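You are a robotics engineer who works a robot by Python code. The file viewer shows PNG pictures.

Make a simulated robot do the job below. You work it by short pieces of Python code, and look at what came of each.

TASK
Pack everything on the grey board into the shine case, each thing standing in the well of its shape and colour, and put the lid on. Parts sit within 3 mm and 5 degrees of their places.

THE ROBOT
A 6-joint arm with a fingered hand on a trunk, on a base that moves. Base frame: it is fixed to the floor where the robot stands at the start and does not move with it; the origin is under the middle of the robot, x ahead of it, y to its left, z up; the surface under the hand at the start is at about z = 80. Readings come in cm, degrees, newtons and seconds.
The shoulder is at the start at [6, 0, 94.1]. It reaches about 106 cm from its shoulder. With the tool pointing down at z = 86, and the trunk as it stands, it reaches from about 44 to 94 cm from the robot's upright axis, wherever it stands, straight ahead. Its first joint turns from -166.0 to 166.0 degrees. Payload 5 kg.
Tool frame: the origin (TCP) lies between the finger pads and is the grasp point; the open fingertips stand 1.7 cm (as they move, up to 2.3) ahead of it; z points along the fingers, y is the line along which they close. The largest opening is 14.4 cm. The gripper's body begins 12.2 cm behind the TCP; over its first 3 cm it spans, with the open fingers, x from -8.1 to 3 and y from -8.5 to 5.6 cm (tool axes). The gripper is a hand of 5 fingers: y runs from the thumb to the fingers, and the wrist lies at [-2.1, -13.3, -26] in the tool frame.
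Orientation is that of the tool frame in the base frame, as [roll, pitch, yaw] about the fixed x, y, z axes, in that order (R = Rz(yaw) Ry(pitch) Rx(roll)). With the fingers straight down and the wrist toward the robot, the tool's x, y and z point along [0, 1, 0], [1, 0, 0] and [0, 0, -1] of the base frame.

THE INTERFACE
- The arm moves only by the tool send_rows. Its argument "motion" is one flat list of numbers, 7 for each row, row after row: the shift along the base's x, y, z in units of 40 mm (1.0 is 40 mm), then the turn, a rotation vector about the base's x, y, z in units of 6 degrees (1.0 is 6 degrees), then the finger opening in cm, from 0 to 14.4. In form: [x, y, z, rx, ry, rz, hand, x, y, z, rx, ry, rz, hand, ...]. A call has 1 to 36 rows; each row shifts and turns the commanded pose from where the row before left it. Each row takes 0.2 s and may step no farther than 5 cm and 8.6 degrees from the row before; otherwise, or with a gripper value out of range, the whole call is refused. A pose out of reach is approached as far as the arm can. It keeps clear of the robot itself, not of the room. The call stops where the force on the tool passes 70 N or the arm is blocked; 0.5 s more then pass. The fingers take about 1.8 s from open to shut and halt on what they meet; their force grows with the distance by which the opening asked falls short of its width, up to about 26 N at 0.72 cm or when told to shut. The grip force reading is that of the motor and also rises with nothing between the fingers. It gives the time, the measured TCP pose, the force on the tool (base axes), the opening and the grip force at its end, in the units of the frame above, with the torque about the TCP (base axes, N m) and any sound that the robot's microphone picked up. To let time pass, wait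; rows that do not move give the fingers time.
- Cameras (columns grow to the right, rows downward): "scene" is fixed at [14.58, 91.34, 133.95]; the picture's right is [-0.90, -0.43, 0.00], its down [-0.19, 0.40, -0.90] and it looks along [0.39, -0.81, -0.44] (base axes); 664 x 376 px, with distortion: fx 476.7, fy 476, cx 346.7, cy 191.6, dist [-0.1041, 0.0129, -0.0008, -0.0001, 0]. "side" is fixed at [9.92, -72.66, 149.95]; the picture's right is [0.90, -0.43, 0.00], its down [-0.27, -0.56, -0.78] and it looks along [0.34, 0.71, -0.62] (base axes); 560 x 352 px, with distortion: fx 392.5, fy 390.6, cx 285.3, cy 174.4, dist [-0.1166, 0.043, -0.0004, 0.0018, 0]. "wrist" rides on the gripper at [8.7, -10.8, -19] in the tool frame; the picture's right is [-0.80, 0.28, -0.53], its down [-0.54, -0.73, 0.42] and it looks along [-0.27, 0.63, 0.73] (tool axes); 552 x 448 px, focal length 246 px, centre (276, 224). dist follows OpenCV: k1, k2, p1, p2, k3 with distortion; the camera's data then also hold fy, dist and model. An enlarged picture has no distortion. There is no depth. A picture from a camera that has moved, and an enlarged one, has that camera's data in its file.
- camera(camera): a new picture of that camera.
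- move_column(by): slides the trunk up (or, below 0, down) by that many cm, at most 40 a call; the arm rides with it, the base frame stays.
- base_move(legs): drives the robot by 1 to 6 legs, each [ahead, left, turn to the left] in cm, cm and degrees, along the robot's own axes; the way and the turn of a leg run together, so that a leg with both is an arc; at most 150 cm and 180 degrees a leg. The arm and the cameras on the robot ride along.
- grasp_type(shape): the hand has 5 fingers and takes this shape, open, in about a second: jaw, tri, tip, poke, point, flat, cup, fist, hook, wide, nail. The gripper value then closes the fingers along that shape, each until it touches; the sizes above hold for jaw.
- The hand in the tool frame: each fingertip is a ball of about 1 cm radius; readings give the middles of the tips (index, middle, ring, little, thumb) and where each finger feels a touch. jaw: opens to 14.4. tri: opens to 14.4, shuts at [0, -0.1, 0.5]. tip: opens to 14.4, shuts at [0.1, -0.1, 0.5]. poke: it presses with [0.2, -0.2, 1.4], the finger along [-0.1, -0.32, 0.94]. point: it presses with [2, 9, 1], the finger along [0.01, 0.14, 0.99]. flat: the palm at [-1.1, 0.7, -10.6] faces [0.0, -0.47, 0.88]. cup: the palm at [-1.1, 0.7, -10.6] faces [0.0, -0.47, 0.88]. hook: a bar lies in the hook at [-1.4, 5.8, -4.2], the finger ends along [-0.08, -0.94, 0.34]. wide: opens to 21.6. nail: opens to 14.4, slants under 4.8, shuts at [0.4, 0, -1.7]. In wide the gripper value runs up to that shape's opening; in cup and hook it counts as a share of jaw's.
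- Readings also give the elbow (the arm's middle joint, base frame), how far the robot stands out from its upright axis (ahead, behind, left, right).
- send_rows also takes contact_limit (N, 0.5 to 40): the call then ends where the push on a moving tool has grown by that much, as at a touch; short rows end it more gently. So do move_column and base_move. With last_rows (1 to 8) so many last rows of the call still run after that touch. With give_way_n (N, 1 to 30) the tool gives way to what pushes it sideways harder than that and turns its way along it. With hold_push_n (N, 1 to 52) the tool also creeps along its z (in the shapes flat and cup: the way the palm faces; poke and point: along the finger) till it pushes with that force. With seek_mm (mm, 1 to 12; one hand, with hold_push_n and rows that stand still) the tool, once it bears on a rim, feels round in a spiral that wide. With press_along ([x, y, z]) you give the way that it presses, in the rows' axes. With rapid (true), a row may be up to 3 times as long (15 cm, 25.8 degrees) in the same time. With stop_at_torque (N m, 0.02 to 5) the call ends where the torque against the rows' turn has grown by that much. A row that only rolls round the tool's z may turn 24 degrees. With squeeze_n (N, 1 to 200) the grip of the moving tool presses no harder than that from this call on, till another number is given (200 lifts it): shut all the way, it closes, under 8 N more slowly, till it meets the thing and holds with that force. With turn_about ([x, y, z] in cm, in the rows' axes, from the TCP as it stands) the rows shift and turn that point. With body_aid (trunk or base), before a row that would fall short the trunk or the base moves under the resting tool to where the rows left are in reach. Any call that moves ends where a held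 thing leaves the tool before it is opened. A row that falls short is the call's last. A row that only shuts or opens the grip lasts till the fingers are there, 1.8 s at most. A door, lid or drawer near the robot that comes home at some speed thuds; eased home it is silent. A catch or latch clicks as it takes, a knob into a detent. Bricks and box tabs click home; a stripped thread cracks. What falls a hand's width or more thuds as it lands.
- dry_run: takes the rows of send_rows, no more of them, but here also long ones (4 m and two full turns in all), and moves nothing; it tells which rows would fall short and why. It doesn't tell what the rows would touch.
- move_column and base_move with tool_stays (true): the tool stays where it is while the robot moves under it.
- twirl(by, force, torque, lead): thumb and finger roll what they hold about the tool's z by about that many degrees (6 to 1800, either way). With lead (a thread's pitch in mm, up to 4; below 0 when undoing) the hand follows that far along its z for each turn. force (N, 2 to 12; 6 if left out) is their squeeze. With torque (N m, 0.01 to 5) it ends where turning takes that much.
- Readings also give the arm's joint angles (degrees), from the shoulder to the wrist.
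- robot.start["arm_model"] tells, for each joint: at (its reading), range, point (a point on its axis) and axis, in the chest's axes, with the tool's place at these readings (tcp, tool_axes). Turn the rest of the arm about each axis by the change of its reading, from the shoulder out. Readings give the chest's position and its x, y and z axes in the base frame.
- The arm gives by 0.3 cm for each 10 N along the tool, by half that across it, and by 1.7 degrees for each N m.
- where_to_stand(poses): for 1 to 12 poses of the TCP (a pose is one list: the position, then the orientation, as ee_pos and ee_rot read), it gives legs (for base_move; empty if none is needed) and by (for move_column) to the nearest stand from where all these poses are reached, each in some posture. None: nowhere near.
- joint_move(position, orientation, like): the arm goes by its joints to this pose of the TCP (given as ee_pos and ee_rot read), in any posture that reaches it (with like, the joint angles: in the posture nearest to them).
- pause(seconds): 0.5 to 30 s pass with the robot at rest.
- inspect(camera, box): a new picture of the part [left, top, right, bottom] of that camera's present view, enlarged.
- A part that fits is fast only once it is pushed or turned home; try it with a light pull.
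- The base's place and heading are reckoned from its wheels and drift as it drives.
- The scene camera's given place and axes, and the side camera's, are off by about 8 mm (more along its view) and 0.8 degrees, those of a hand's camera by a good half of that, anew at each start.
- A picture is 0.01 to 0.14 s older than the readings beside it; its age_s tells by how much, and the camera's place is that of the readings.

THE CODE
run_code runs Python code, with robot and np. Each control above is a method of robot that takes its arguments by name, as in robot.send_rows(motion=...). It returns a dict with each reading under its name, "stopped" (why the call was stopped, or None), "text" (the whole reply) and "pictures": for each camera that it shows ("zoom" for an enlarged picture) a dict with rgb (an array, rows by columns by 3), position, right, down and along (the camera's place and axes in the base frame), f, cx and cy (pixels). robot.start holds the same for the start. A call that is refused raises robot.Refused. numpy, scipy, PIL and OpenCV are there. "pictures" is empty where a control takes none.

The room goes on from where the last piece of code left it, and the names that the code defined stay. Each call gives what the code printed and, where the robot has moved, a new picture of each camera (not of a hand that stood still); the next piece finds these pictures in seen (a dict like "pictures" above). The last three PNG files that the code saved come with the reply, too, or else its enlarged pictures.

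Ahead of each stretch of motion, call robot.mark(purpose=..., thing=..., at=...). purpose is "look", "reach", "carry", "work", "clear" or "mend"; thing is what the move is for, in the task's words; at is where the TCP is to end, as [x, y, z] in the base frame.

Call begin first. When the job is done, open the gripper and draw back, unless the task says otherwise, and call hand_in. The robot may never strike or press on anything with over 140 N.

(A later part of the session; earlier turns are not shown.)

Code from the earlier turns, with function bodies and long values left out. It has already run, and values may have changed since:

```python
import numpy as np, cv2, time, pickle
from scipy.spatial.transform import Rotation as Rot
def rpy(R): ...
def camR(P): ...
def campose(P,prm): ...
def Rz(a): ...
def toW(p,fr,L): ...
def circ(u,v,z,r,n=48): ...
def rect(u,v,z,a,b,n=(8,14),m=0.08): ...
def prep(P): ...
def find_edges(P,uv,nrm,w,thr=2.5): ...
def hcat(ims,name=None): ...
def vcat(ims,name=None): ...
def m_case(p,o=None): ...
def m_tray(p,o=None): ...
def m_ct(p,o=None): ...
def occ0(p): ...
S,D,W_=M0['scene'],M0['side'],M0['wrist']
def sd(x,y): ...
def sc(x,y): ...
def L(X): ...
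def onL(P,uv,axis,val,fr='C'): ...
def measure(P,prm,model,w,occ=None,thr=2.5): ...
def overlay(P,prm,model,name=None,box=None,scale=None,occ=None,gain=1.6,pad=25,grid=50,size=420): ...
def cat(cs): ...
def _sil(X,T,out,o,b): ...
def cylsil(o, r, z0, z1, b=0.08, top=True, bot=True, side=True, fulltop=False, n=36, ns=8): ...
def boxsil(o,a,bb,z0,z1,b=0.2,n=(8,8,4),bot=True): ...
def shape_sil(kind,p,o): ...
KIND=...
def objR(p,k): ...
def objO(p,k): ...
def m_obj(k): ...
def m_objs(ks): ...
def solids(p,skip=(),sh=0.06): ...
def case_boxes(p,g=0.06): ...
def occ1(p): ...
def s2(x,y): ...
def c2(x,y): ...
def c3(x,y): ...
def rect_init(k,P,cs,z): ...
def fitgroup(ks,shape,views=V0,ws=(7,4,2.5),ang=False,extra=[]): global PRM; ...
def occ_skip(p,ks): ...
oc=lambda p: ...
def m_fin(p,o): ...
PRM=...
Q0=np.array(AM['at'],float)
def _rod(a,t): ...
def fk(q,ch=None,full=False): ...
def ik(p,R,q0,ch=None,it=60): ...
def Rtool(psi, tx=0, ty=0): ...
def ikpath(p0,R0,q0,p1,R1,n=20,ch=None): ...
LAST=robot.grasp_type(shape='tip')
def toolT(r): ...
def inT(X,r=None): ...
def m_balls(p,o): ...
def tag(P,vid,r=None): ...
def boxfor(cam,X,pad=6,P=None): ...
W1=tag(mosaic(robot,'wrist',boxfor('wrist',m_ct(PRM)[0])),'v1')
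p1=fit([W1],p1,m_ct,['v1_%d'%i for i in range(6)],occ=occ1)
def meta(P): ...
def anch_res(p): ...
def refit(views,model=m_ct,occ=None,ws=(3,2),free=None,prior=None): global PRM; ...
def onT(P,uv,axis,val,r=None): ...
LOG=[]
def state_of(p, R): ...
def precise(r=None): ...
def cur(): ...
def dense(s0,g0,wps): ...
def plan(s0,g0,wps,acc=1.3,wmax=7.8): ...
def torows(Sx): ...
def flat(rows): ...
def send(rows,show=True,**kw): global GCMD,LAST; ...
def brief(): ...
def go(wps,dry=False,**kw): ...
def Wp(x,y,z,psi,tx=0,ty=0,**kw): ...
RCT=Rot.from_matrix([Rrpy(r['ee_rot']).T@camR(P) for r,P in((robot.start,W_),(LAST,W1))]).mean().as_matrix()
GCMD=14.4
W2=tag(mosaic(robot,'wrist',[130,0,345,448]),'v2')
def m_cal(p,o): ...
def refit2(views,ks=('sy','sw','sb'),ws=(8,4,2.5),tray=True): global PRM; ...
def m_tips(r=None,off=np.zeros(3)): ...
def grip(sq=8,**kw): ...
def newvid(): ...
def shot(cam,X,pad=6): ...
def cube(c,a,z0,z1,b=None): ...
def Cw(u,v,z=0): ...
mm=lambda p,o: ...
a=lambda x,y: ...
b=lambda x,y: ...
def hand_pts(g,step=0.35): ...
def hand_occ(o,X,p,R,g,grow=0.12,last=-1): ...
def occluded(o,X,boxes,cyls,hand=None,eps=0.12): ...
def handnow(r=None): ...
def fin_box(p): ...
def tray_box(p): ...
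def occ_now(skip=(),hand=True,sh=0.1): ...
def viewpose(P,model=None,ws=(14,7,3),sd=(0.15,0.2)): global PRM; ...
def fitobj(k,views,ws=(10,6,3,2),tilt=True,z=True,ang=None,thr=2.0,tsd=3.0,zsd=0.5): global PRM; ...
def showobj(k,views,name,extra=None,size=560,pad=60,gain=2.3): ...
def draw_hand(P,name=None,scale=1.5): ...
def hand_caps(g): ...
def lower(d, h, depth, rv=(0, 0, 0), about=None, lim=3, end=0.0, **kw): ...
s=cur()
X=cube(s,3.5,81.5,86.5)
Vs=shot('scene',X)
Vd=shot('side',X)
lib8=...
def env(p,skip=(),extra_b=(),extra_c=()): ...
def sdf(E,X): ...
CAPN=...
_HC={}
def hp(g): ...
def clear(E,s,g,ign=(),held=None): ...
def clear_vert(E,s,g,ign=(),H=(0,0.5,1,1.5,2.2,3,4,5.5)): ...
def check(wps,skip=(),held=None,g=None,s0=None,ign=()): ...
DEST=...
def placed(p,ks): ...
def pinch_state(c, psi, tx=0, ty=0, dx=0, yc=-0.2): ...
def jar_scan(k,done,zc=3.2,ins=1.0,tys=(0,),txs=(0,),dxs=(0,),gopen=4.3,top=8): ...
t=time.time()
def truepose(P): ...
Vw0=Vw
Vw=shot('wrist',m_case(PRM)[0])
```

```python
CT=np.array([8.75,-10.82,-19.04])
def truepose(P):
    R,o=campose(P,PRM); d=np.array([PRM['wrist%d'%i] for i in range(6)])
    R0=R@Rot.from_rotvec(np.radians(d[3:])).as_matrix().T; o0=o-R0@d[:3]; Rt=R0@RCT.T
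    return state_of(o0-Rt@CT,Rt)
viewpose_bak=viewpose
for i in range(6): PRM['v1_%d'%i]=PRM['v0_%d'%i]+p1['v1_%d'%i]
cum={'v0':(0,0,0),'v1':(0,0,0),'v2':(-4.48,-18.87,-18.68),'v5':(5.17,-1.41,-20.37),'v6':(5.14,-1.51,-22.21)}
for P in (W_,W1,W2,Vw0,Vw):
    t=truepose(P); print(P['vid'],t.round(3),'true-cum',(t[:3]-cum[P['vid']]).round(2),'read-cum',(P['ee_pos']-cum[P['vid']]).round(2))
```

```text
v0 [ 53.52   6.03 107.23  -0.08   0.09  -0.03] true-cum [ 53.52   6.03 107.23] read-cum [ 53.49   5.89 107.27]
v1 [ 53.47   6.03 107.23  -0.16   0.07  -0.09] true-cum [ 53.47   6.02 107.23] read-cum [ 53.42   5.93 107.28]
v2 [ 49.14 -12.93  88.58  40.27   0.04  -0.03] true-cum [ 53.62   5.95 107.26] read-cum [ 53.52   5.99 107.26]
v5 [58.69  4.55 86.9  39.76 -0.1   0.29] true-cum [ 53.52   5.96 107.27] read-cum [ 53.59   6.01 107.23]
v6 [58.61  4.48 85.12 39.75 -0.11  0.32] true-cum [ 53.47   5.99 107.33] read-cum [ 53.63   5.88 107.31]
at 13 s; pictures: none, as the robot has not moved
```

```python
lib9=r'''
def cmd(): return state_of(CMD[0],CMD[1])
def send(rows,show=True,**kw):
    global LAST,GCMD,CMD
    rows=np.round(np.atleast_2d(rows),5)
    LAST=robot.send_rows(motion=flat(rows),**kw); LOG.append({k:v for k,v in LAST.items() if k!='pictures'})
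    p,R=CMD
    for r in rows:
        dR=Rot.from_rotvec(np.radians(r[3:6]*6)).as_matrix(); p=p+4*r[:3]; R=dR@R
    CMD=(p,R); GCMD=float(rows[-1,6])
    if LAST['stopped'] or any(k in kw for k in('hold_push_n','give_way_n')):
        CMD=precise(); print('  STOPPED/rebased:',LAST['stopped'])
    if show: brief()
    return LAST
def quant(gs,g0):
    out=[];g=g0;end=gs[-1]
    for i,x in enumerate(gs):
        if abs(x-end)<0.35: x=end
        if abs(x-g)>=0.35 or (x==end and g!=end): g=x
        out.append(g)
    return np.array(out)
def go(wps,dry=False,acc=1.3,**kw):
    s0=cmd(); Sx=plan(s0,GCMD,wps,acc=acc); rows=torows(Sx); rows[:,6]=quant(rows[:,6],GCMD)
    if dry:
        print(len(rows),'rows;',robot.dry_run(motion=flat(rows[:36]))['text'].split('\n')[0]); return Sx
    assert len(rows)<=36,len(rows)
    send(rows,**kw); s1=cur(); print('  rows',len(rows),'cmd',cmd().round(2),'read-cmd',(s1-cmd()).round(2)); return s1
def Ws(s,dz=0,**kw): return dict(s=np.array(s,float)+np.array([0,0,dz,0,0,0]),**kw)
def reach_ok(s):
    q,e,sm=ikpath(*fk(Q0),Q0,s[:3]+np.array([0,0,6]),Rtool(*s[3:6]),12); q,e2,sv=ik(s[:3],Rtool(*s[3:6]),q)
    return bool(max(e,e2)<1e-3),q.round(0),round(float(sv),2)
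'''
open('lib9.py','w').write(lib9); exec(lib9)
CMD=(np.array([58.66,4.47,85.06]),Rtool(39.85,-0.15,0.2))
from scipy.optimize import minimize
def jar_opt(k,done,starts,zc=3.25,ins=1.0,txm=10,tym=40,dxm=0.4,gopen=4.1):
    p=placed(PRM,done); E=env(p,skip=[k]); cp=Cw(*DEST[k],-ins+zc)
    def ev(x):
        psi,tx,ty,dx=x[0],np.clip(x[1],-txm,txm),np.clip(x[2],-tym,tym),np.clip(x[3]/30,-dxm,dxm)
        z=3*abs(np.tan(np.radians(tx)))*np.cos(np.radians(ty))
        s=pinch_state(cp-np.array([0,0,z]),psi,tx,ty,dx); go_=gopen+6*(1/np.cos(np.radians(tx))-1)-(6-2*np.sqrt(9-dx*dx))
        return clear_vert(E,s,go_,H=(0,0.5,1.0,1.6,2.4,3.2)),s,dx
    for st in starts:
        st=np.array(st,float); r=minimize(lambda x:-ev(x)[0][0],st,method='Nelder-Mead',options=dict(maxfev=160,initial_simplex=np.vstack([st,st+np.diag([5,3,5,4])])))
        c,s,dx=ev(r.x); print(k,'ins',ins,'clear %.2f'%c[0],c[1:],'psi,tx,ty',s[3:].round(1),'dx %.2f'%dx,reach_ok(s))
for ins in(1.0,0.5):
    jar_opt('jr',['jg'],[(126,0,-30,0),(-58,0,30,0),(42,-8,0,0),(-128,8,0,0)],ins=ins)
jar_opt('jr',['jg'],[(126,0,-30,0),(-58,0,30,0)],ins=0.5,dxm=0.0,txm=0)
jar_opt('jr',['jg'],[(42,-15,0,0),(-128,15,0,0)],ins=0.4,dxm=0.0,txm=22)
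jar_opt('jw',['jg','jr','jb'],[(112,0,-15,0),(-68,0,15,0),(60,0,-15,0),(-118,0,15,0)],dxm=0.0,txm=0,tym=25)
```

```text
jr ins 1.0 clear 0.40 ('wall', 'DIP') psi,tx,ty [119.8  -9.2 -40. ] dx 0.40 (False, array([   4.,   25.,    0.,  100.,   39.,   86., -172.]), 0.4)
jr ins 1.0 clear 0.36 ('ledge', 'DIP') psi,tx,ty [-56.3  -0.   40. ] dx -0.40 (True, array([-28.,   6.,   0., 127., -94.,  38., 157.]), 0.22)
jr ins 1.0 clear -0.38 ('ledge', 'i_dist') psi,tx,ty [ 45.9 -10.   15.1] dx 0.40 (True, array([ -0.,  21.,   0., 102.,  47.,  56., -96.]), 0.33)
jr ins 1.0 clear -0.48 ('wall', 'IP') psi,tx,ty [-135.    10.     2.1] dx 0.23 (True, array([-23.,  43.,   0.,  58., -58., 129., 112.]), 0.19)
jr ins 0.5 clear 0.40 ('wall', 'DIP') psi,tx,ty [119.8  -9.2 -40. ] dx 0.40 (False, array([   4.,   25.,    0.,   99.,   38.,   87., -172.]), 0.4)
jr ins 0.5 clear 0.42 ('ledge', 'i_dist') psi,tx,ty [-58.    3.1  40. ] dx -0.40 (True, array([-27.,   5.,   0., 126., -88.,  36., 154.]), 0.21)
jr ins 0.5 clear -0.38 ('wall', 'DIP') psi,tx,ty [ 42.3 -10.    0.6] dx 0.04 (True, array([ -6.,  12.,   0., 111.,  51.,  35., -92.]), 0.22)
jr ins 0.5 clear -0.20 ('wall', 'IP') psi,tx,ty [-130.8   10.    -4. ] dx 0.09 (True, array([-21.,  45.,   0.,  54., -60., 134., 100.]), 0.17)
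jr ins 0.5 clear 0.01 ('wall', 'DIP') psi,tx,ty [124.   0. -40.] dx 0.00 (False, array([   1.,   22.,    0.,  100.,   36.,   79., -172.]), 0.39)
jr ins 0.5 clear 0.07 ('wall', 'IP') psi,tx,ty [-56.8   0.   40. ] dx -0.00 (True, array([-28.,   6.,   0., 126., -92.,  39., 155.]), 0.22)
jr ins 0.4 clear -0.13 ('wall', 'DIP') psi,tx,ty [ 48.  -18.8   6.6] dx 0.00 (True, array([   1.,   17.,    0.,  111.,   65.,   51., -117.]), 0.3)
jr ins 0.4 clear 0.08 ('wall', 't_dist') psi,tx,ty [-126.2   16.6   -8.2] dx 0.00 (True, array([-19.,  41.,   0.,  61., -49., 123.,  99.]), 0.21)
jw ins 1.0 clear 0.22 ('jb', 't_dist') psi,tx,ty [117.1   0.  -12.7] dx -0.00 (True, array([   1.,   31.,    0.,   80.,    9.,   97., -162.]), 0.33)
jw ins 1.0 clear 0.12 ('ledge', 'DIP') psi,tx,ty [-62.2   0.   23.4] dx -0.00 (True, array([-24.,   9.,   0., 116., -69.,  52., 118.]), 0.31)
jw ins 1.0 clear 0.11 ('ledge', 'DIP') psi,tx,ty [ 55.1   0.  -16.1] dx 0.00 (True, array([ -6.,   9.,   0., 111.,  31.,  34., -93.]), 0.22)
jw ins 1.0 clear 0.22 ('ledge', 't_dist') psi,tx,ty [-126.6    0.    14.8] dx 0.00 (True, array([-26.,  40.,   0.,  68., -72., 125., 115.]), 0.23)
at 13 s; pictures: none, as the robot has not moved
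```

```python
def pick_scan(k,zc,tx=0,ty=0,dx=0,g=5.2,p=None,psis=range(-130,135,10),yc=-0.2):
    p=p or PRM; E=env(p,skip=[k]); ck=objO(p,k)+np.array([0,0,zc])
    for psi in psis:
        s=pinch_state(ck,psi,tx,ty,dx,yc); c=clear_vert(E,s,g)
        if c[0]>0.1: print(' ',k,psi,'%.2f'%c[0],c[1:],reach_ok(s))
PRM.update({'jg:tx':0.,'jg:ty':0.,'jg:z':PRM['Cz']-1.0})
pick_scan('jr',3.2,0,40,-0.4)
print()
pick_scan('jr',3.2,0,-40,0.4)
print()
for ty in(30,35,40,45):
    jar_opt('jr',['jg'],[(-58,0,ty,-12)],txm=0,tym=ty)
```

```text
jr -100 0.19 ('dr', 'r_mid') (True, array([-59.,  44.,   0.,  71., -83., 117., 142.]), 0.26)
  jr -90 0.33 ('dr', 'r_mid') (True, array([-60.,  38.,   0.,  82., -81., 104., 146.]), 0.31)
  jr -80 0.47 ('jb', 'IP') (True, array([-59.,  31.,   0.,  92., -81.,  92., 149.]), 0.35)
  jr -70 0.38 ('jb', 'IP') (True, array([-59.,  26.,   0., 100., -82.,  80., 151.]), 0.37)
  jr -60 0.48 ('jb', 'IP') (True, array([-57.,  21.,   0., 108., -84.,  68., 152.]), 0.37)
  jr 0 0.25 ('dr', 't_dist') (True, array([-30.,  11.,   0., 122., 115.,  11., -73.]), 0.07)
  jr 10 0.62 ('dr', 't_dist') (True, array([-26.,  14.,   0., 118.,  88.,  23., -61.]), 0.13)
  jr 20 1.06 ('dr', 't_dist') (True, array([-22.,  18.,   0., 112.,  73.,  34., -61.]), 0.2)
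  jr 30 1.25 ('tray', 'i_dist') (True, array([-20.,  22.,   0., 106.,  62.,  46., -64.]), 0.27)
  jr 40 1.43 ('tray', 'i_dist') (True, array([-18.,  28.,   0.,  97.,  52.,  57., -68.]), 0.33)
  jr 50 1.35 ('fin', 'l_prox') (True, array([-18.,  33.,   0.,  88.,  43.,  69., -72.]), 0.35)
  jr 60 0.89 ('fin', 'l_prox') (True, array([-18.,  40.,   0.,  78.,  35.,  80., -77.]), 0.34)
  jr 70 0.69 ('fin', 'l_prox') (True, array([-19.,  47.,   0.,  66.,  26.,  93., -83.]), 0.3)
  jr 80 1.47 ('fin', 'l_prox') (True, array([-20.,  54.,   0.,  53.,  17., 106., -89.]), 0.24)
  jr 90 1.40 ('fin', 'l_dist') (True, array([-22.,  65.,   0.,  33.,   6., 124., -97.]), 0.13)
  jr 100 2.09 ('tray', 'l_prox') (False, array([ -23.,   82.,    0.,    2.,  -11.,  150., -109.]), 0.05)
  jr 110 2.01 ('tray', 't_dist') (False, array([ -25.,   82.,    0.,    4.,  -17.,  156., -119.]), 0.05)
  jr 120 1.66 ('tray', 't_dist') (False, array([ -28.,   73.,    0.,   19.,  -12.,  147., -121.]), 0.05)
  jr 130 1.25 ('jb', 'DIP') (False, array([ -30.,   82.,    0.,    4.,  -23.,  161., -131.]), 0.05)

  jr -130 1.62 ('tray', 't_dist') (False, array([ -28.,   60.,    0.,   30.,  -61.,  164., -172.]), 0.04)
  jr -120 1.96 ('tray', 't_dist') (False, array([ -30.,   59.,    0.,   29.,  -69.,  164., -172.]), 0.04)
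  jr -110 2.25 ('board', 'i_dist') (False, array([ -29.,  106.,    0.,   19., -164.,  164., -168.]), 0.07)
  jr -100 2.25 ('board', 'i_dist') (False, array([ -31.,  112.,    0.,    2., -164.,  164., -172.]), 0.05)
  jr -90 2.25 ('board', 'i_dist') (False, array([ -34.,   99.,    0.,   19., -164.,  164., -167.]), 0.07)
  jr -80 2.25 ('board', 'i_dist') (False, array([ -37.,  104.,    0.,   12., -164.,  164., -172.]), 0.09)
  jr -70 2.09 ('tray', 'i_dist') (False, array([ -38.,  101.,    0.,    5., -164.,  164., -172.]), 0.06)
  jr -60 1.74 ('tray', 'i_dist') (False, array([ -41.,   99.,    0.,    2., -164.,  164., -172.]), 0.05)
  jr -50 1.38 ('jb', 't_dist') (False, array([ -43.,   86.,    0.,   19., -164.,  164., -165.]), 0.07)
  jr -40 0.92 ('jb', 't_dist') (False, array([ -45.,   92.,    0.,    3., -164.,  164., -172.]), 0.05)
  jr -30 0.61 ('jb', 't_dist') (False, array([ -52.,   82.,    0.,    2., -133.,  164.,  -34.]), 0.01)
  jr -20 0.40 ('jb', 'IP') (True, array([-54.,  62.,   0.,  36., -96., 131.,   9.]), 0.12)
  jr -10 0.40 ('jb', 'IP') (True, array([-55.,  52.,   0.,  52., -87., 114.,  19.]), 0.21)
  jr 50 0.56 ('dr', 'IP') (True, array([-53.,  18.,   0., 107., -83.,  41.,  35.]), 0.24)
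  jr 60 1.42 ('dr', 'IP') (True, array([-51.,  15.,   0., 112., -85.,  29.,  36.]), 0.17)
  jr 70 2.25 ('board', 'i_dist') (True, array([-47.,  12.,   0., 116., -88.,  16.,  37.]), 0.1)
  jr 80 1.67 ('bo', 'palm') (True, array([ -43.,   10.,    0.,  118., -100.,    3.,   46.]), 0.02)
  jr 90 1.14 ('jb', 'DIP') (True, array([ -38.,   10.,    0.,  119.,   88.,   10., -154.]), 0.06)
  jr 100 0.50 ('jb', 'DIP') (True, array([ -34.,   10.,    0.,  118.,   77.,   23., -159.]), 0.14)
  jr 110 0.13 ('jb', 'DIP') (True, array([ -30.,   12.,    0.,  115.,   68.,   36., -166.]), 0.21)
  jr 120 0.11 ('jb', 'DIP') (False, array([ -26.,   15.,    0.,  111.,   59.,   49., -172.]), 0.29)
  jr 130 0.43 ('jb', 'DIP') (False, array([ -24.,   19.,    0.,  106.,   50.,   61., -172.]), 0.35)

jr ins 1.0 clear 0.13 ('ledge', 'DIP') psi,tx,ty [-55.5   0.   30. ] dx -0.40 (True, array([-28.,   8.,   0., 119., -76.,  44., 130.]), 0.26)
jr ins 1.0 clear 0.25 ('wall', 'IP') psi,tx,ty [-56.   0.  35.] dx -0.40 (True, array([-28.,   7.,   0., 123., -84.,  40., 143.]), 0.24)
jr ins 1.0 clear 0.36 ('wall', 'IP') psi,tx,ty [-56.3   0.   40. ] dx -0.40 (True, array([-28.,   6.,   0., 127., -94.,  38., 157.]), 0.22)
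jr ins 1.0 clear 0.42 ('wall', 'IP') psi,tx,ty [-57.2   0.   45. ] dx -0.40 (True, array([ -28.,    6.,    0.,  130., -105.,   39.,  172.]), 0.21)
at 13 s; pictures: none, as the robot has not moved
```

```python
def release(g,thing,at=None):
    s=cmd(); robot.mark(purpose='clear',thing=thing,at=[float(x) for x in (s[:3]+[0,0,6] if at is None else at)])
    send([[0,0,0,0,0,0,g]],show=False)
def mk(purpose,thing,s): robot.mark(purpose=purpose,thing=thing,at=[float(round(x,2)) for x in s[:3]])
s=cmd(); sp=pinch_state(objO(PRM,'jr')+[0,0,3.2],-60,0,40,-0.4); print(sp)
wps=[Ws(s,8,r=3,g=5.2),Wp(55,20,99,-35,0,8,r=8),Ws(sp,9,r=4),Ws(sp,2.6,v=2.0)]
check(wps,skip=['jg'],g=5.2); go(wps,dry=True);
```

```text
[ 56.19  40.14  84.64 -60.     0.    40.  ]
  clear: {'plate': (0.99, 'i_dist', [58.8, 4.4, 85.1, 39.8]), 'jr': (1.69, 'i_dist', [56.2, 40.1, 87.2, -60.0])} | ik err 0.0000 end q [-57.  18.   0. 107. -82.  70. 148.] min |j6| 42
23 rows; every row is in reach
at 13 s; pictures: scene, wrist, side
```

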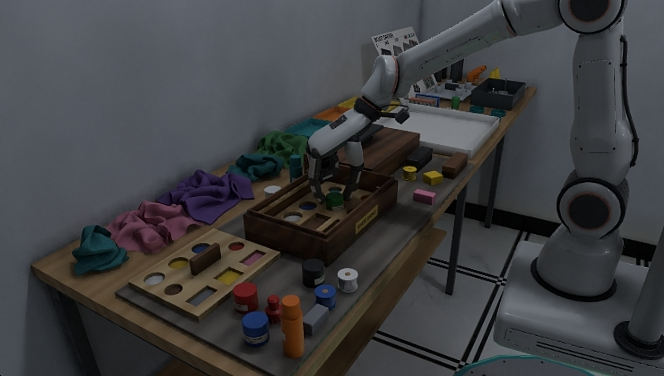

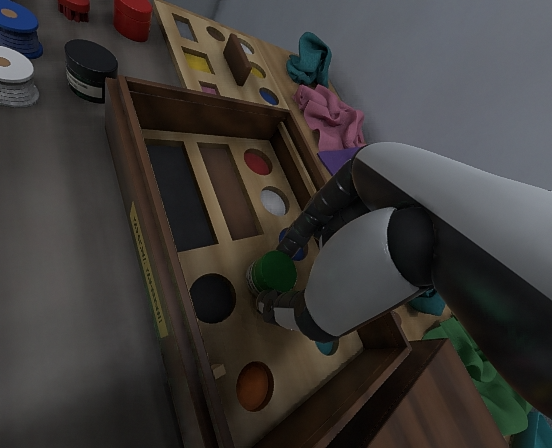

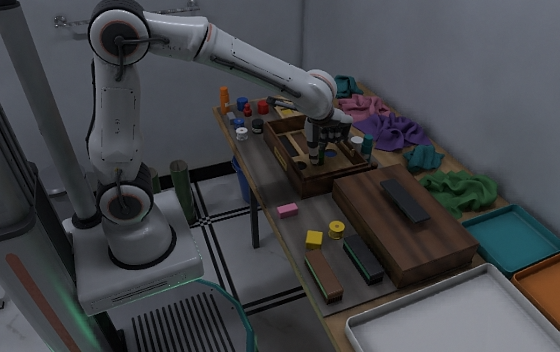

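```python
release(4.2,'green jar'); brief()
mk('reach','red jar',sp)
go(wps)
```

```text
ee_pos: [58.75, 4.35, 85.08] | wrist_force: [0.4, 0.0, 0.5] | mean force: [0.08, 0.02, -0.27] | ft_torque: [0.0, 0.0, 0.03] | opening: 3.98 | gripper_force: 0.1 | joints allow a turn about the tool's z of: [20.0, -80.0] | tips [0.03, 3.13, 0.59] [-0.05, -3.28, 0.42] | q [7.8, 5.0, 0.0, 116.2, 31.3, 47.4, -89.3] | chest z 94.06
ee_pos: [56.2, 40.17, 87.25] | wrist_force: [0.7, 0.2, -0.5] | ft_torque: [0.02, 0.02, 0.02] | opening: 5.12 | gripper_force: 0.1 | joints allow a turn about the tool's z of: [100.0, -80.0] | tips [0.02, 3.64, 0.46] [0.03, -3.67, 0.39] | q [-56.9, 18.2, 0.0, 107.2, -82.4, 70.1, 148.3] | chest z 94.08
  rows 21 cmd [ 56.19  40.14  87.24 -60.    -0.    40.  ] read-cmd [ 0.01  0.03  0.01  0.02  0.01 -0.03]
at 19 s; pictures: scene, wrist, side
```

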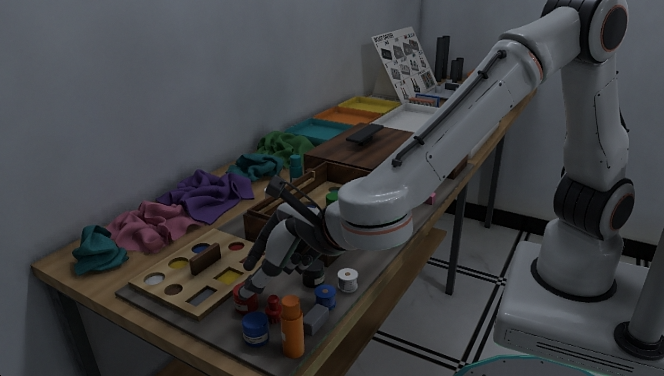

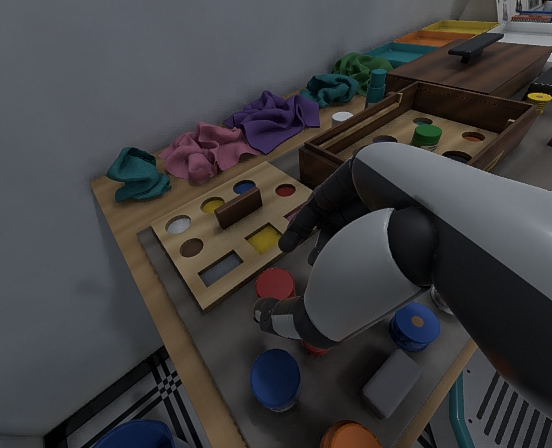

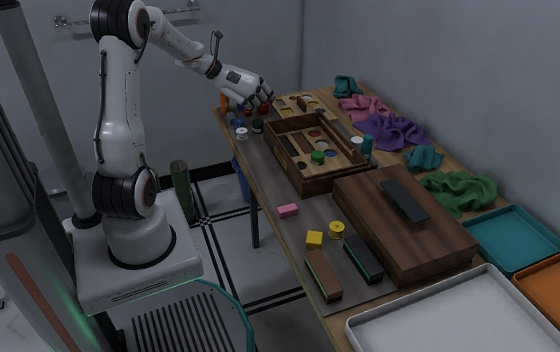

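```python
Vw=shot('wrist',np.vstack([m_tray(PRM)[0],cube(objO(PRM,'jb'),3,81,85),cube(objO(PRM,'sb'),3,81,85)]))
mt=lambda p,o:cat([m_tray(p),m_objs(['sb','jb','jr','eg'])(p,o)])
viewpose(Vw,mt); print('true',truepose(Vw).round(2),'cmd',cmd().round(2))
s=cmd(); X=cube(s,9,81,96); Vs=shot('scene',X); Vd=shot('side',X)
hcat([draw_hand(Vs,scale=1.2),draw_hand(Vd,scale=2)],'a.png')
overlay(Vw,PRM,lambda p,o:cat([mt(p,o),m_tips()(p,o)]),'b.png',size=1200,occ=None,grid=100);
```

```text
fit: [('v7', 393, 0.11)]
  view corr [-0.118, -0.078, 0.186, 0.168, 0.137, 0.073]
true [ 56.09  40.21  87.34 -59.98   0.24  39.93] cmd [ 56.19  40.14  87.24 -60.    -0.    40.  ]
at 19 s; pictures: b.png
```

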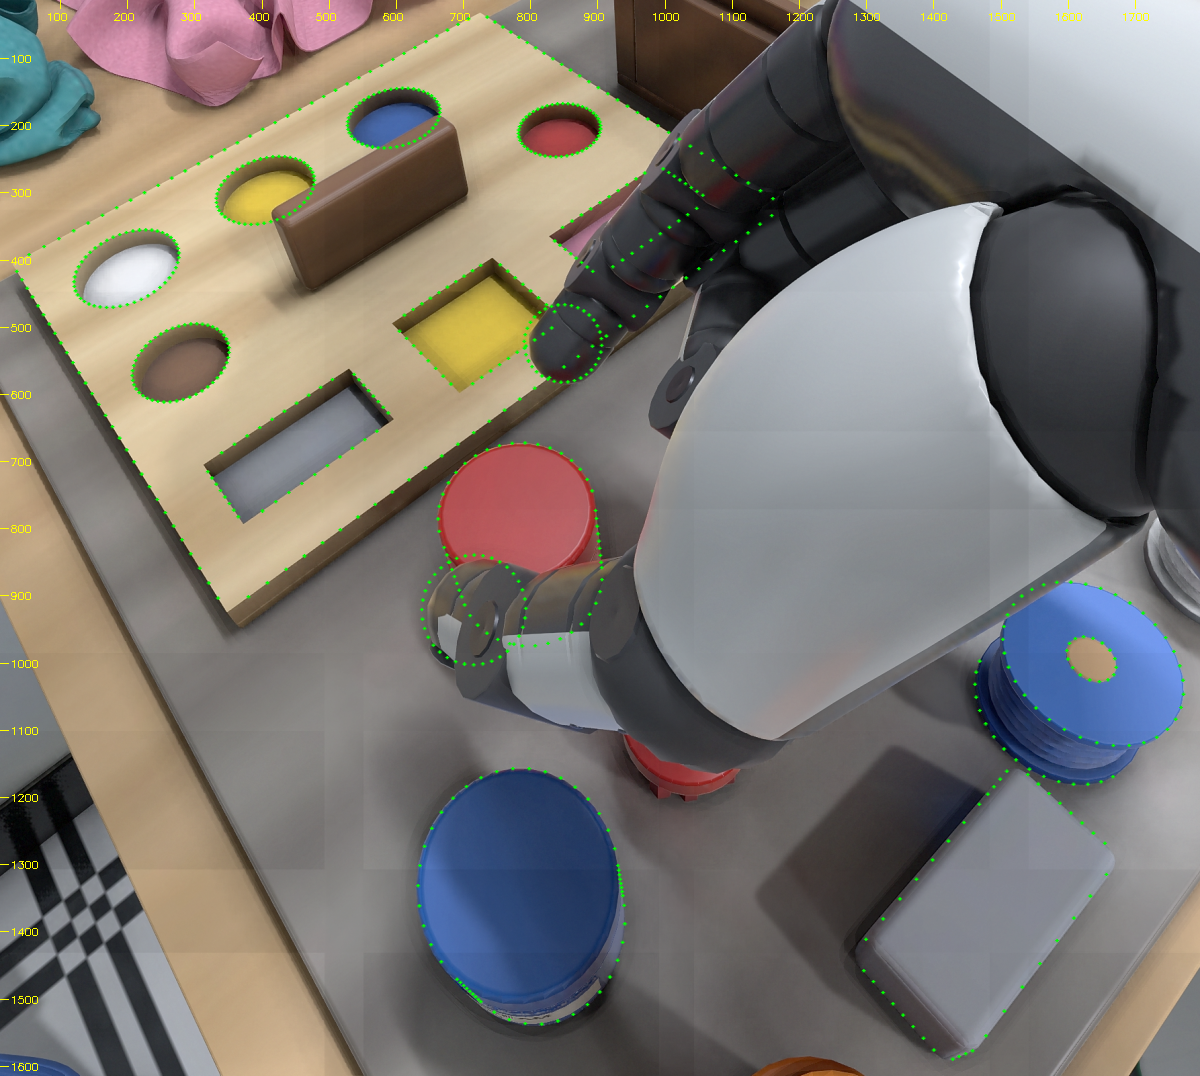

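View /workdir/runs/start0/a.png

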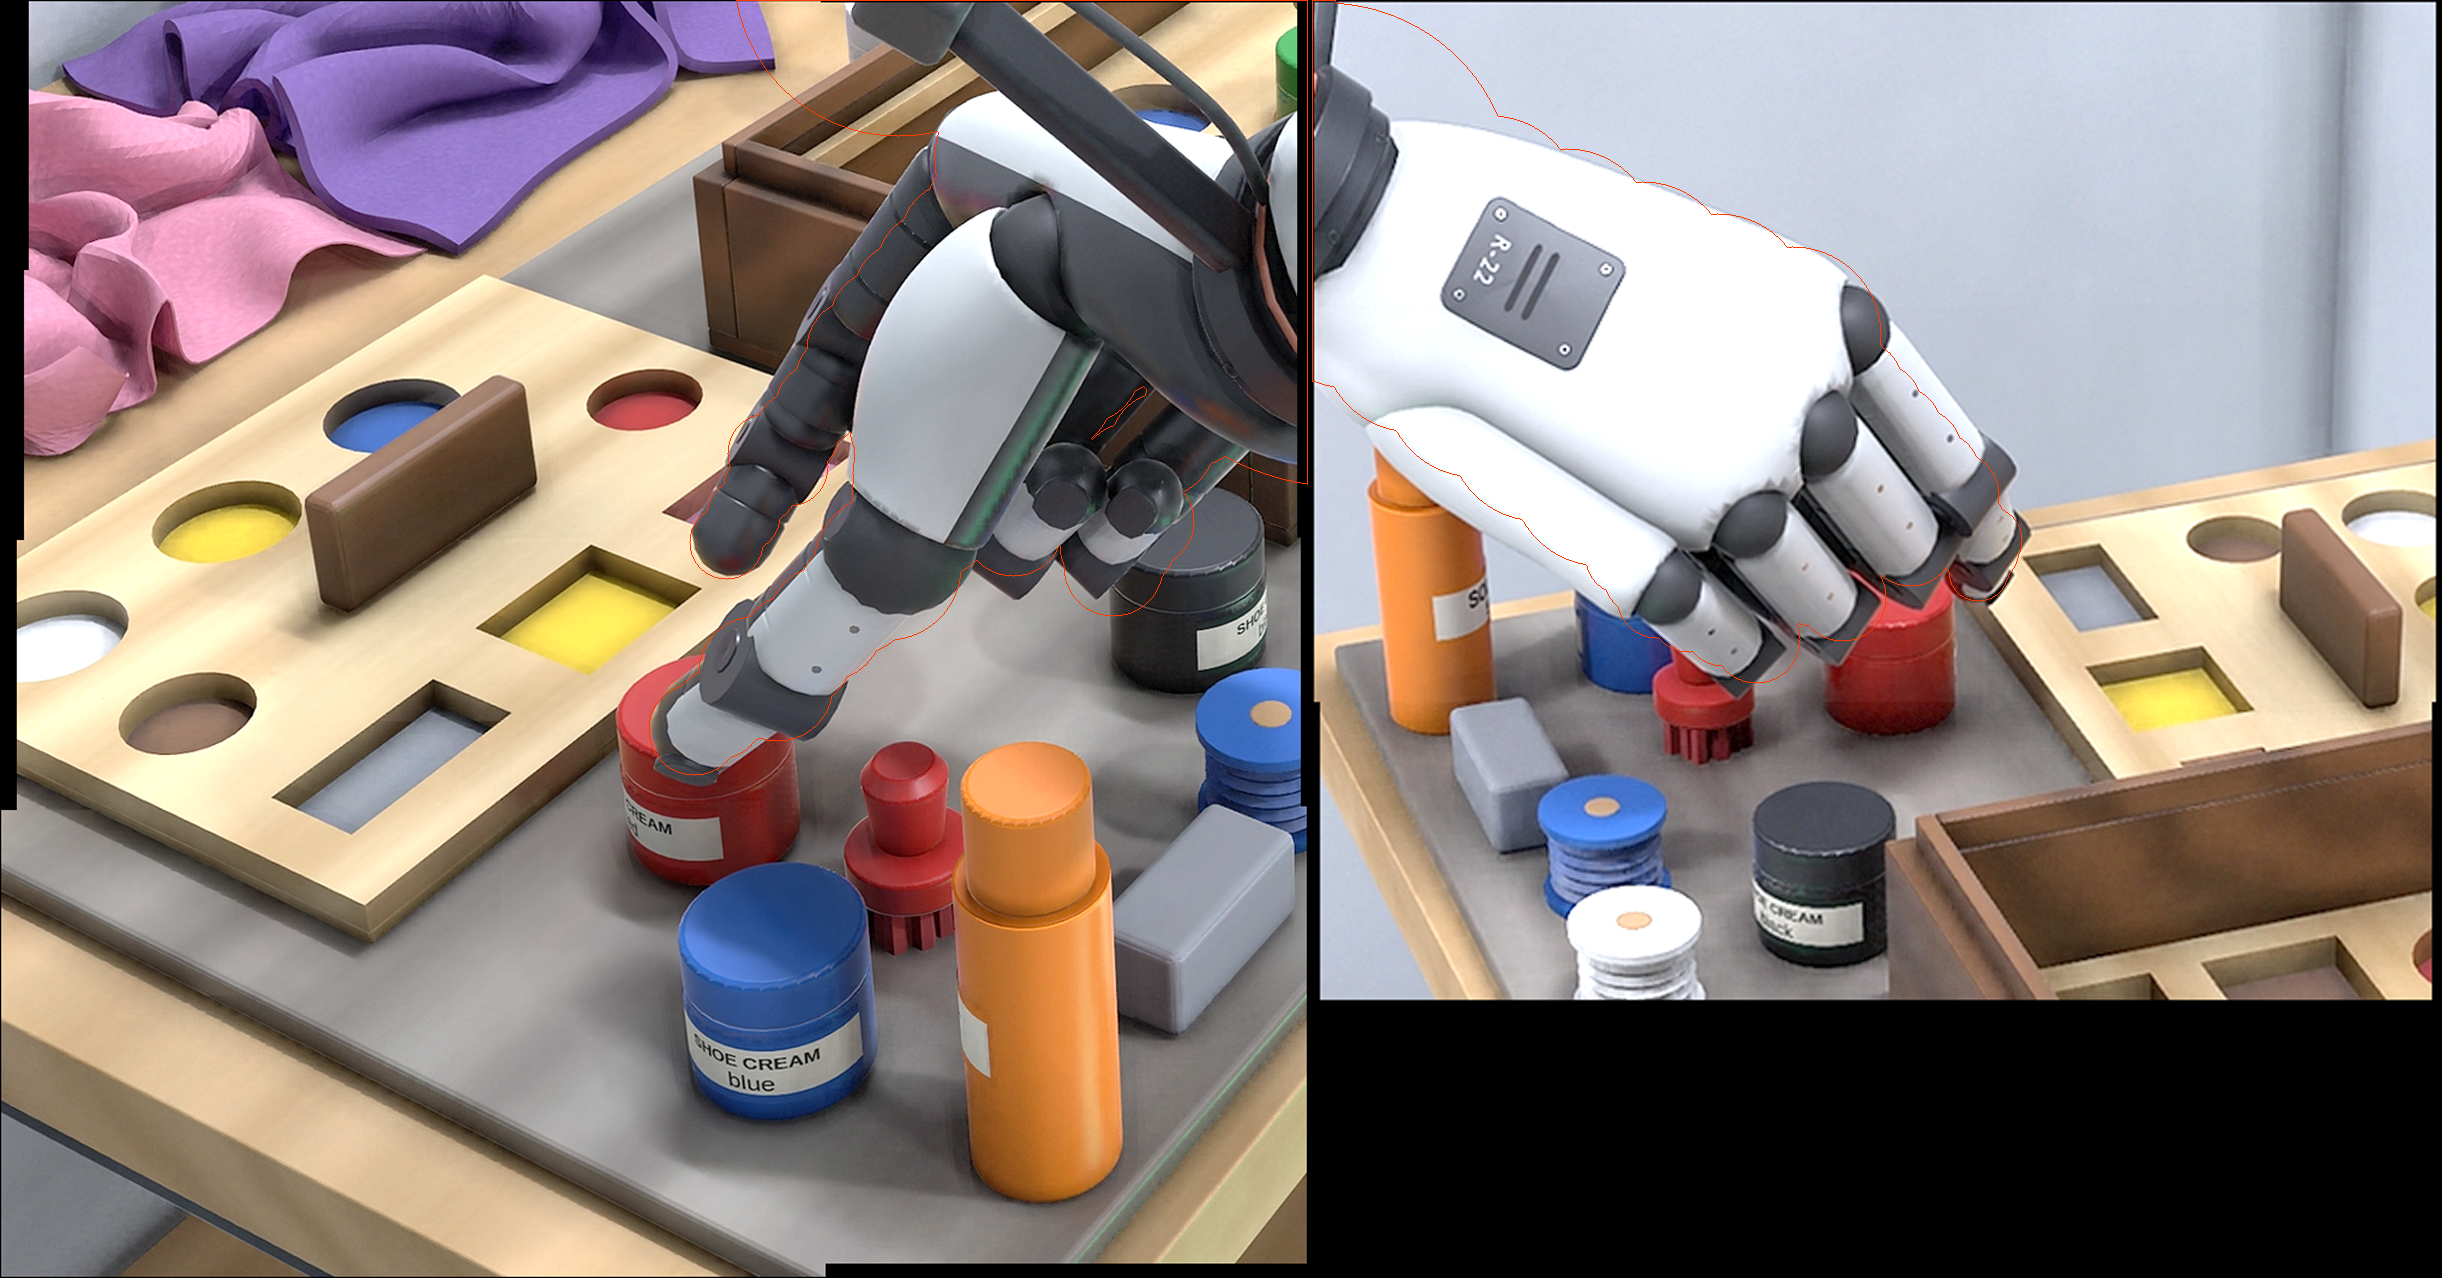

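```python
_hp0=hand_pts if '_hp0' not in globals() else _hp0
def hand_pts(g,step=0.35):
    P,R,N=_hp0(g,step); C=hand_caps(g); t=np.arange(14)*2*np.pi/14; Q=[];M=[]
    for c,hl,r,n in((C[0][1],1.0,0.96,7),(C[3][1],1.15,1.23,8),(C[1][1],1.15,1.1,1),(C[9][0],1.1,1.1,9),(C[12][0],1.1,1.1,12),(C[15][0],1.1,1.0,15),(C[9][1],1.0,0.96,9),(C[12][1],1.0,0.96,12),(C[15][1],1.0,0.96,15)):
        for sx in(-1,1):
            Q.append(c+np.c_[np.full(14,sx*(hl-0.05)),(r-0.05)*np.cos(t),(r-0.05)*np.sin(t)]); M+=[n]*14
    Q=np.vstack(Q); return np.vstack([P,Q]),np.r_[R,np.full(len(Q),0.05)],np.r_[N,M]
_HC.clear()
pick_scan('jr',3.2,0,40,-0.4,g=5.0,psis=range(-90,-44,4))
for dxm in(0.4,0.6): jar_opt('jr',['jg'],[(-58,0,40,-18)],txm=0,tym=42,dxm=dxm,gopen=4.25)
jar_opt('jr',['jg'],[(-58,0,40,-18)],txm=0,tym=42,dxm=0.5,gopen=4.25,ins=0.6)
```

```text
jr -90 0.42 ('dr', 'r_mid') (True, array([-60.,  38.,   0.,  82., -81., 104., 146.]), 0.31)
  jr -86 0.50 ('dr', 'r_mid') (True, array([-60.,  35.,   0.,  86., -81.,  99., 147.]), 0.33)
  jr -82 0.53 ('jb', 'IP') (True, array([-60.,  33.,   0.,  90., -81.,  94., 148.]), 0.34)
  jr -78 0.35 ('jb', 'IP') (True, array([-59.,  30.,   0.,  93., -81.,  89., 149.]), 0.36)
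  jr -74 0.27 ('jb', 'IP') (True, array([-59.,  28.,   0.,  97., -81.,  85., 150.]), 0.37)
  jr -70 0.27 ('jb', 'IP') (True, array([-59.,  26.,   0., 100., -82.,  80., 151.]), 0.37)
  jr -66 0.27 ('jb', 'IP') (True, array([-58.,  24.,   0., 103., -82.,  75., 151.]), 0.37)
  jr -62 0.27 ('jb', 'IP') (True, array([-57.,  22.,   0., 107., -83.,  71., 152.]), 0.37)
  jr -58 0.32 ('jb', 'IP') (True, array([-57.,  20.,   0., 109., -84.,  66., 153.]), 0.36)
  jr -54 0.36 ('dr', 'IP') (True, array([-55.,  18.,   0., 112., -85.,  61., 153.]), 0.34)
jr ins 1.0 clear 0.19 ('ledge', 'DIP') psi,tx,ty [-55.4   0.   42. ] dx -0.40 (True, array([-27.,   6.,   0., 128., -99.,  37., 164.]), 0.21)
jr ins 1.0 clear 0.32 ('ledge', 'DIP') psi,tx,ty [-55.5   0.   42. ] dx -0.60 (True, array([-27.,   6.,   0., 129., -99.,  37., 164.]), 0.21)
jr ins 0.6 clear 0.34 ('wall', 'IP') psi,tx,ty [-54.5   0.   42. ] dx -0.50 (True, array([-26.,   5.,   0., 129., -99.,  36., 163.]), 0.2)
at 19 s; pictures: none, as the robot has not moved
```

```python
def bias(P):
    t=truepose(P); c=cmd(); b=t-c; b[3:]=0; return b
B_=bias(Vw)
sp=pinch_state(objO(PRM,'jr')+[0,0,3.2],-57,0,41,-0.5)
go([Ws(sp-B_,0.8,v=1.2,r=0.6,g=5.2),Ws(sp-B_,v=0.8)],contact_limit=4)
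if not LAST['stopped']: grip(8)
```

```text
ee_pos: [56.18, 39.97, 84.64] | wrist_force: [-0.2, -1.0, -0.2] | ft_torque: [-0.03, 0.0, -0.03] | opening: 5.12 | gripper_force: 0.1 | joints allow a turn about the tool's z of: [110.0, -70.0] | tips [0.02, 3.64, 0.46] [0.03, -3.67, 0.39] | q [-56.4, 19.0, 0.0, 111.1, -85.8, 64.9, 154.8] | chest z 94.08
  rows 4 cmd [ 56.22  39.98  84.53 -57.    -0.    41.  ] read-cmd [-0.04 -0.01  0.11 -0.06 -0.34 -0.11]
ee_pos: [56.17, 39.97, 84.64] | wrist_force: [-0.3, 0.6, -0.3] | mean force: [0.02, 0.19, -0.03] | ft_torque: [-0.03, 0.0, -0.01] | opening: 3.66 | gripper_force: 7.5 | touch: [[0.11, 2.14, 0.72], -, -, -, [0.16, -1.73, 0.57]] | joints allow a turn about the tool's z of: [110.0, -70.0] | tips [-0.04, 2.8, 0.57] [-0.01, -2.54, 0.42] | q [-56.4, 19.0, 0.0, 111.1, -85.7, 64.9, 154.7] | chest z 94.07
at 22 s; pictures: scene, wrist, side
```

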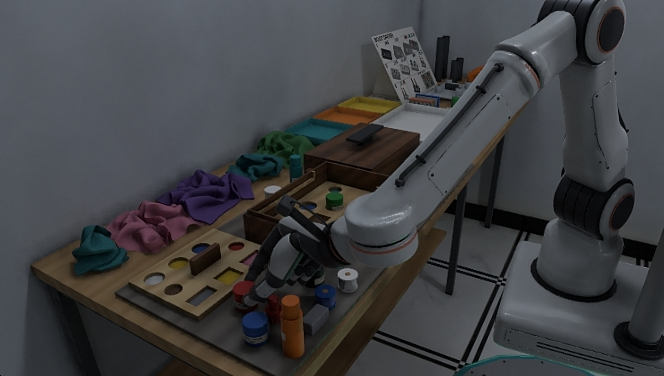

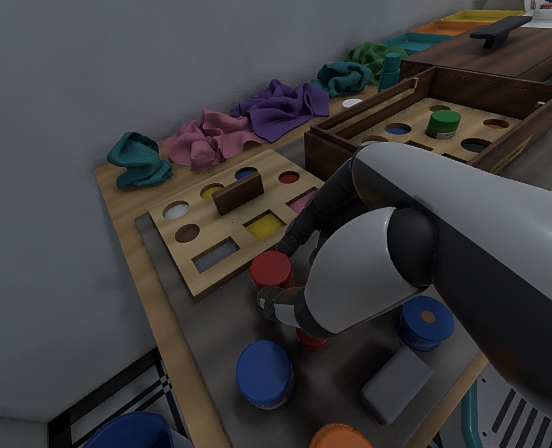

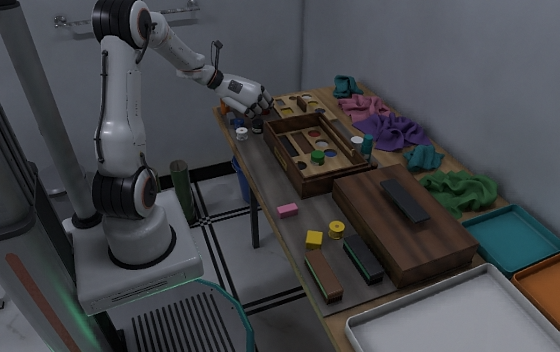

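```python
def inTs(X,s): return (X-s[:3])@Rtool(*s[3:6])
c=objO(PRM,'jr'); c0=c.copy()
Vw=shot('wrist',np.vstack([m_tray(PRM)[0],cube(objO(PRM,'jb'),3,81,85)])); X=cube(c,5,81,88); Vs=shot('scene',X); Vd=shot('side',X)
viewpose(Vw,lambda p,o:cat([m_tray(p),m_objs(['jb'])(p,o)])); tp=truepose(Vw); print('true',tp.round(2),'cmd',cmd().round(2))
fitobj('jr',[Vw,Vs,Vd]); print('moved',objO(PRM,'jr')-c0,'grip point in tool',inTs(objO(PRM,'jr')+[0,0,3.2],tp))
showobj('jr',[Vw,Vs,Vd],'a.png',m_tips())
```

```text
fit: [('v8', 400, 0.11)]
  view corr [-0.185, 0.06, 0.091, 0.274, 0.175, 0.015]
true [ 56.1   40.    84.65 -57.17   0.01  40.83] cmd [ 56.22  39.98  84.53 -57.    -0.    41.  ]
fit: [('v8', 34, 0.45), ('scene', 30, 0.59), ('side', 13, 0.37)]
   {'jr:x': (56.868, 0.012), 'jr:y': (40.352, 0.01), 'jr:z': (81.119, 0.007), 'jr:tx': (0.431, 0.211), 'jr:ty': (1.374, 0.29)}
moved [ 0.19 -0.3   0.03] grip point in tool [0.42 0.13 0.8 ]
at 22 s; pictures: a.png
```

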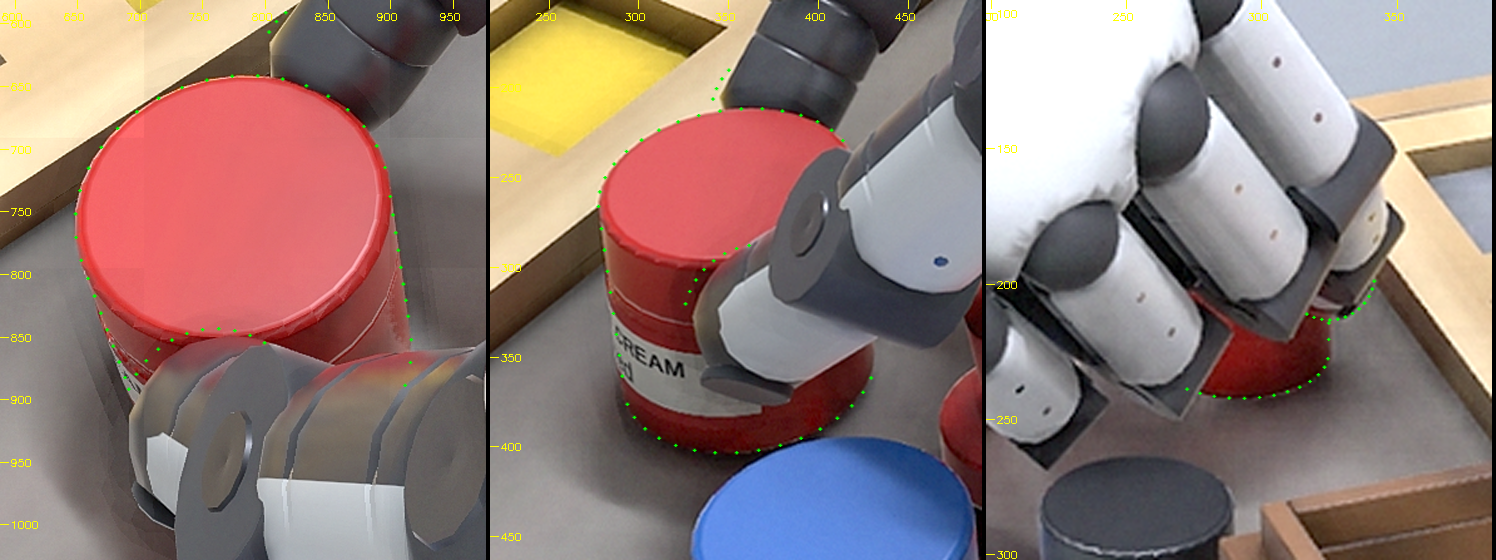

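```python
lib10=r'''
def hold(k,tp):
    global HELD
    R=Rtool(*tp[3:6]); HELD=dict(k=k,R=R.T@objR(PRM,k),t=R.T@(objO(PRM,k)-tp[:3]),Rt=R,Ro=objR(PRM,k))
def obj_pts(k):
    kind=KIND[k]; g=lambda s:PRM[kind+'.'+s]
    if kind in('jar','spool','bottle','dauber'):
        h=g('h') if kind!='dauber' else 2.2
        return np.vstack([circ(0,0,z,g('r'),16)[0] for z in np.linspace(0,h,4)])
    return np.vstack([rect(0,0,z,g('a'),g('b'),(max(3,int(g('a')*2.5)),max(4,int(g('b')*2.5))),0.0)[0] for z in np.linspace(0,g('h'),3)])
def held_pts(): return obj_pts(HELD['k'])@HELD['R'].T+HELD['t']
def upright(Ro):
    z=Ro[:,2]; ax=np.cross(z,[0,0,1]); n=np.linalg.norm(ax)
    return Rot.from_rotvec(ax/max(n,1e-9)*np.arcsin(n)).as_matrix()
def place_state(O,psi=None,yaw=None,fix=1.0):
    U=upright(HELD['Ro']); U=Rot.from_rotvec(fix*Rot.from_matrix(U).as_rotvec()).as_matrix(); R=U@HELD['Rt']; Ro=U@HELD['Ro']
    d=(psi-np.degrees(np.arctan2(R[1,1],R[0,1]))) if yaw is None else yaw-np.degrees(np.arctan2(Ro[1,0],Ro[0,0]))
    R=Rz(d)@R; return state_of(np.array(O)-R@HELD['t'],R)
def predict(s):
    k=HELD['k']; R=Rtool(*s[3:6]); O=s[:3]+R@HELD['t']; Ro=R@HELD['R']
    U=upright(Ro); rv=-np.degrees(Rot.from_matrix(U).as_rotvec()); Ru=U@Ro
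    PRM.update({k+':x':O[0],k+':y':O[1],k+':z':O[2],k+':tx':rv[0],k+':ty':rv[1],k+':a':float(np.degrees(np.arctan2(Ru[1,0],Ru[0,0])))})
'''
open('lib10.py','w').write(lib10); exec(lib10)
hold('jr',tp)
E=env(PRM,skip=['jr'])
for psi in(-50,-52,-54,-56,-58,-60):
    s=place_state(Cw(5.5,10.8,-1.0),psi,fix=0.7); print(psi,s.round(2),[ (round(c[0],2),)+c[1:] for c in (clear_vert(E,s,g_) for g_ in(3.3,4.0,4.4))],reach_ok(s)[:2])
```

```text
-50 [ 64.27  17.94  85.21 -49.71  -0.84  41.47] [(0.39, 'ledge', 'DIP'), (0.24, 'ledge', 'DIP'), (0.18, 'ledge', 'DIP')] (True, array([ -25.,    4.,    0.,  130., -104.,   31.,  166.]))
-52 [ 64.25  17.97  85.21 -51.71  -0.84  41.47] [(0.5, 'ledge', 'DIP'), (0.33, 'wall', 'IP'), (0.2, 'wall', 'IP')] (True, array([ -26.,    5.,    0.,  130., -102.,   34.,  164.]))
-54 [ 64.24  17.99  85.21 -53.71  -0.84  41.47] [(0.38, 'wall', 'IP'), (0.16, 'wall', 'IP'), (0.03, 'wall', 'IP')] (True, array([ -27.,    5.,    0.,  129., -100.,   36.,  163.]))
-56 [ 64.23  18.02  85.21 -55.71  -0.84  41.47] [(0.22, 'wall', 'IP'), (-0.01, 'wall', 'IP'), (-0.14, 'wall', 'IP')] (True, array([-28.,   6.,   0., 128., -99.,  39., 162.]))
-58 [ 64.21  18.05  85.21 -57.71  -0.84  41.47] [(0.06, 'wall', 'IP'), (-0.17, 'wall', 'IP'), (-0.29, 'wall', 'IP')] (True, array([-29.,   7.,   0., 128., -97.,  42., 162.]))
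-60 [ 64.2   18.08  85.21 -59.71  -0.84  41.47] [(-0.09, 'wall', 'IP'), (-0.27, 'wall', 'IP'), (-0.25, 'wall', 'IP')] (True, array([-30.,   7.,   0., 127., -96.,  44., 161.]))
at 22 s; pictures: none, as the robot has not moved
```

```python
s=cmd(); sh=place_state(Cw(5.5,10.8,0.9),-51.8,fix=0.7); sh=sh-np.array([-0.06,0.02,0.08,0,0,0])
top=sh.copy(); top[2]=s[2]+9.5
wps=[Ws(s,9.5,r=3),Ws(top,r=3.0),Ws(sh,v=1.6)]
check(wps,skip=['jr'],held=held_pts(),g=3.4)
mk('carry','red jar',sh-[0,0,1.9,0,0,0]); go(wps)
```

```text
clear: {'dr': (0.21, 'IP', [56.2, 40.0, 84.6, -57.1]), 'wall': (1.49, 'held', [64.3, 17.9, 91.2, -51.5]), 'ledge': (0.76, 'i_dist', [64.3, 17.9, 87.0, -51.5])} | ik err 0.0000 end q [-26.   3.   0. 129. -97.  33. 159.] min |j6| 33
ee_pos: [64.3, 17.89, 86.96] | wrist_force: [0.5, -0.2, -0.2] | ft_torque: [0.0, 0.0, 0.03] | opening: 3.47 | gripper_force: 7.4 | touch: [[0.1, 2.03, 0.6], -, -, -, [0.05, -1.69, 0.58]] | joints allow a turn about the tool's z of: [200.0, -10.0] | tips [0.0, 2.94, 0.55] [-0.1, -2.52, 0.27] | q [-25.7, 2.7, 0.0, 128.7, -97.0, 33.4, 158.2] | chest z 94.09
  rows 14 cmd [ 64.31  17.94  87.03 -51.51  -0.84  41.47] read-cmd [-0.01 -0.05 -0.07  0.06 -0.05 -0.19]
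at 26 s; pictures: scene, wrist, side
```

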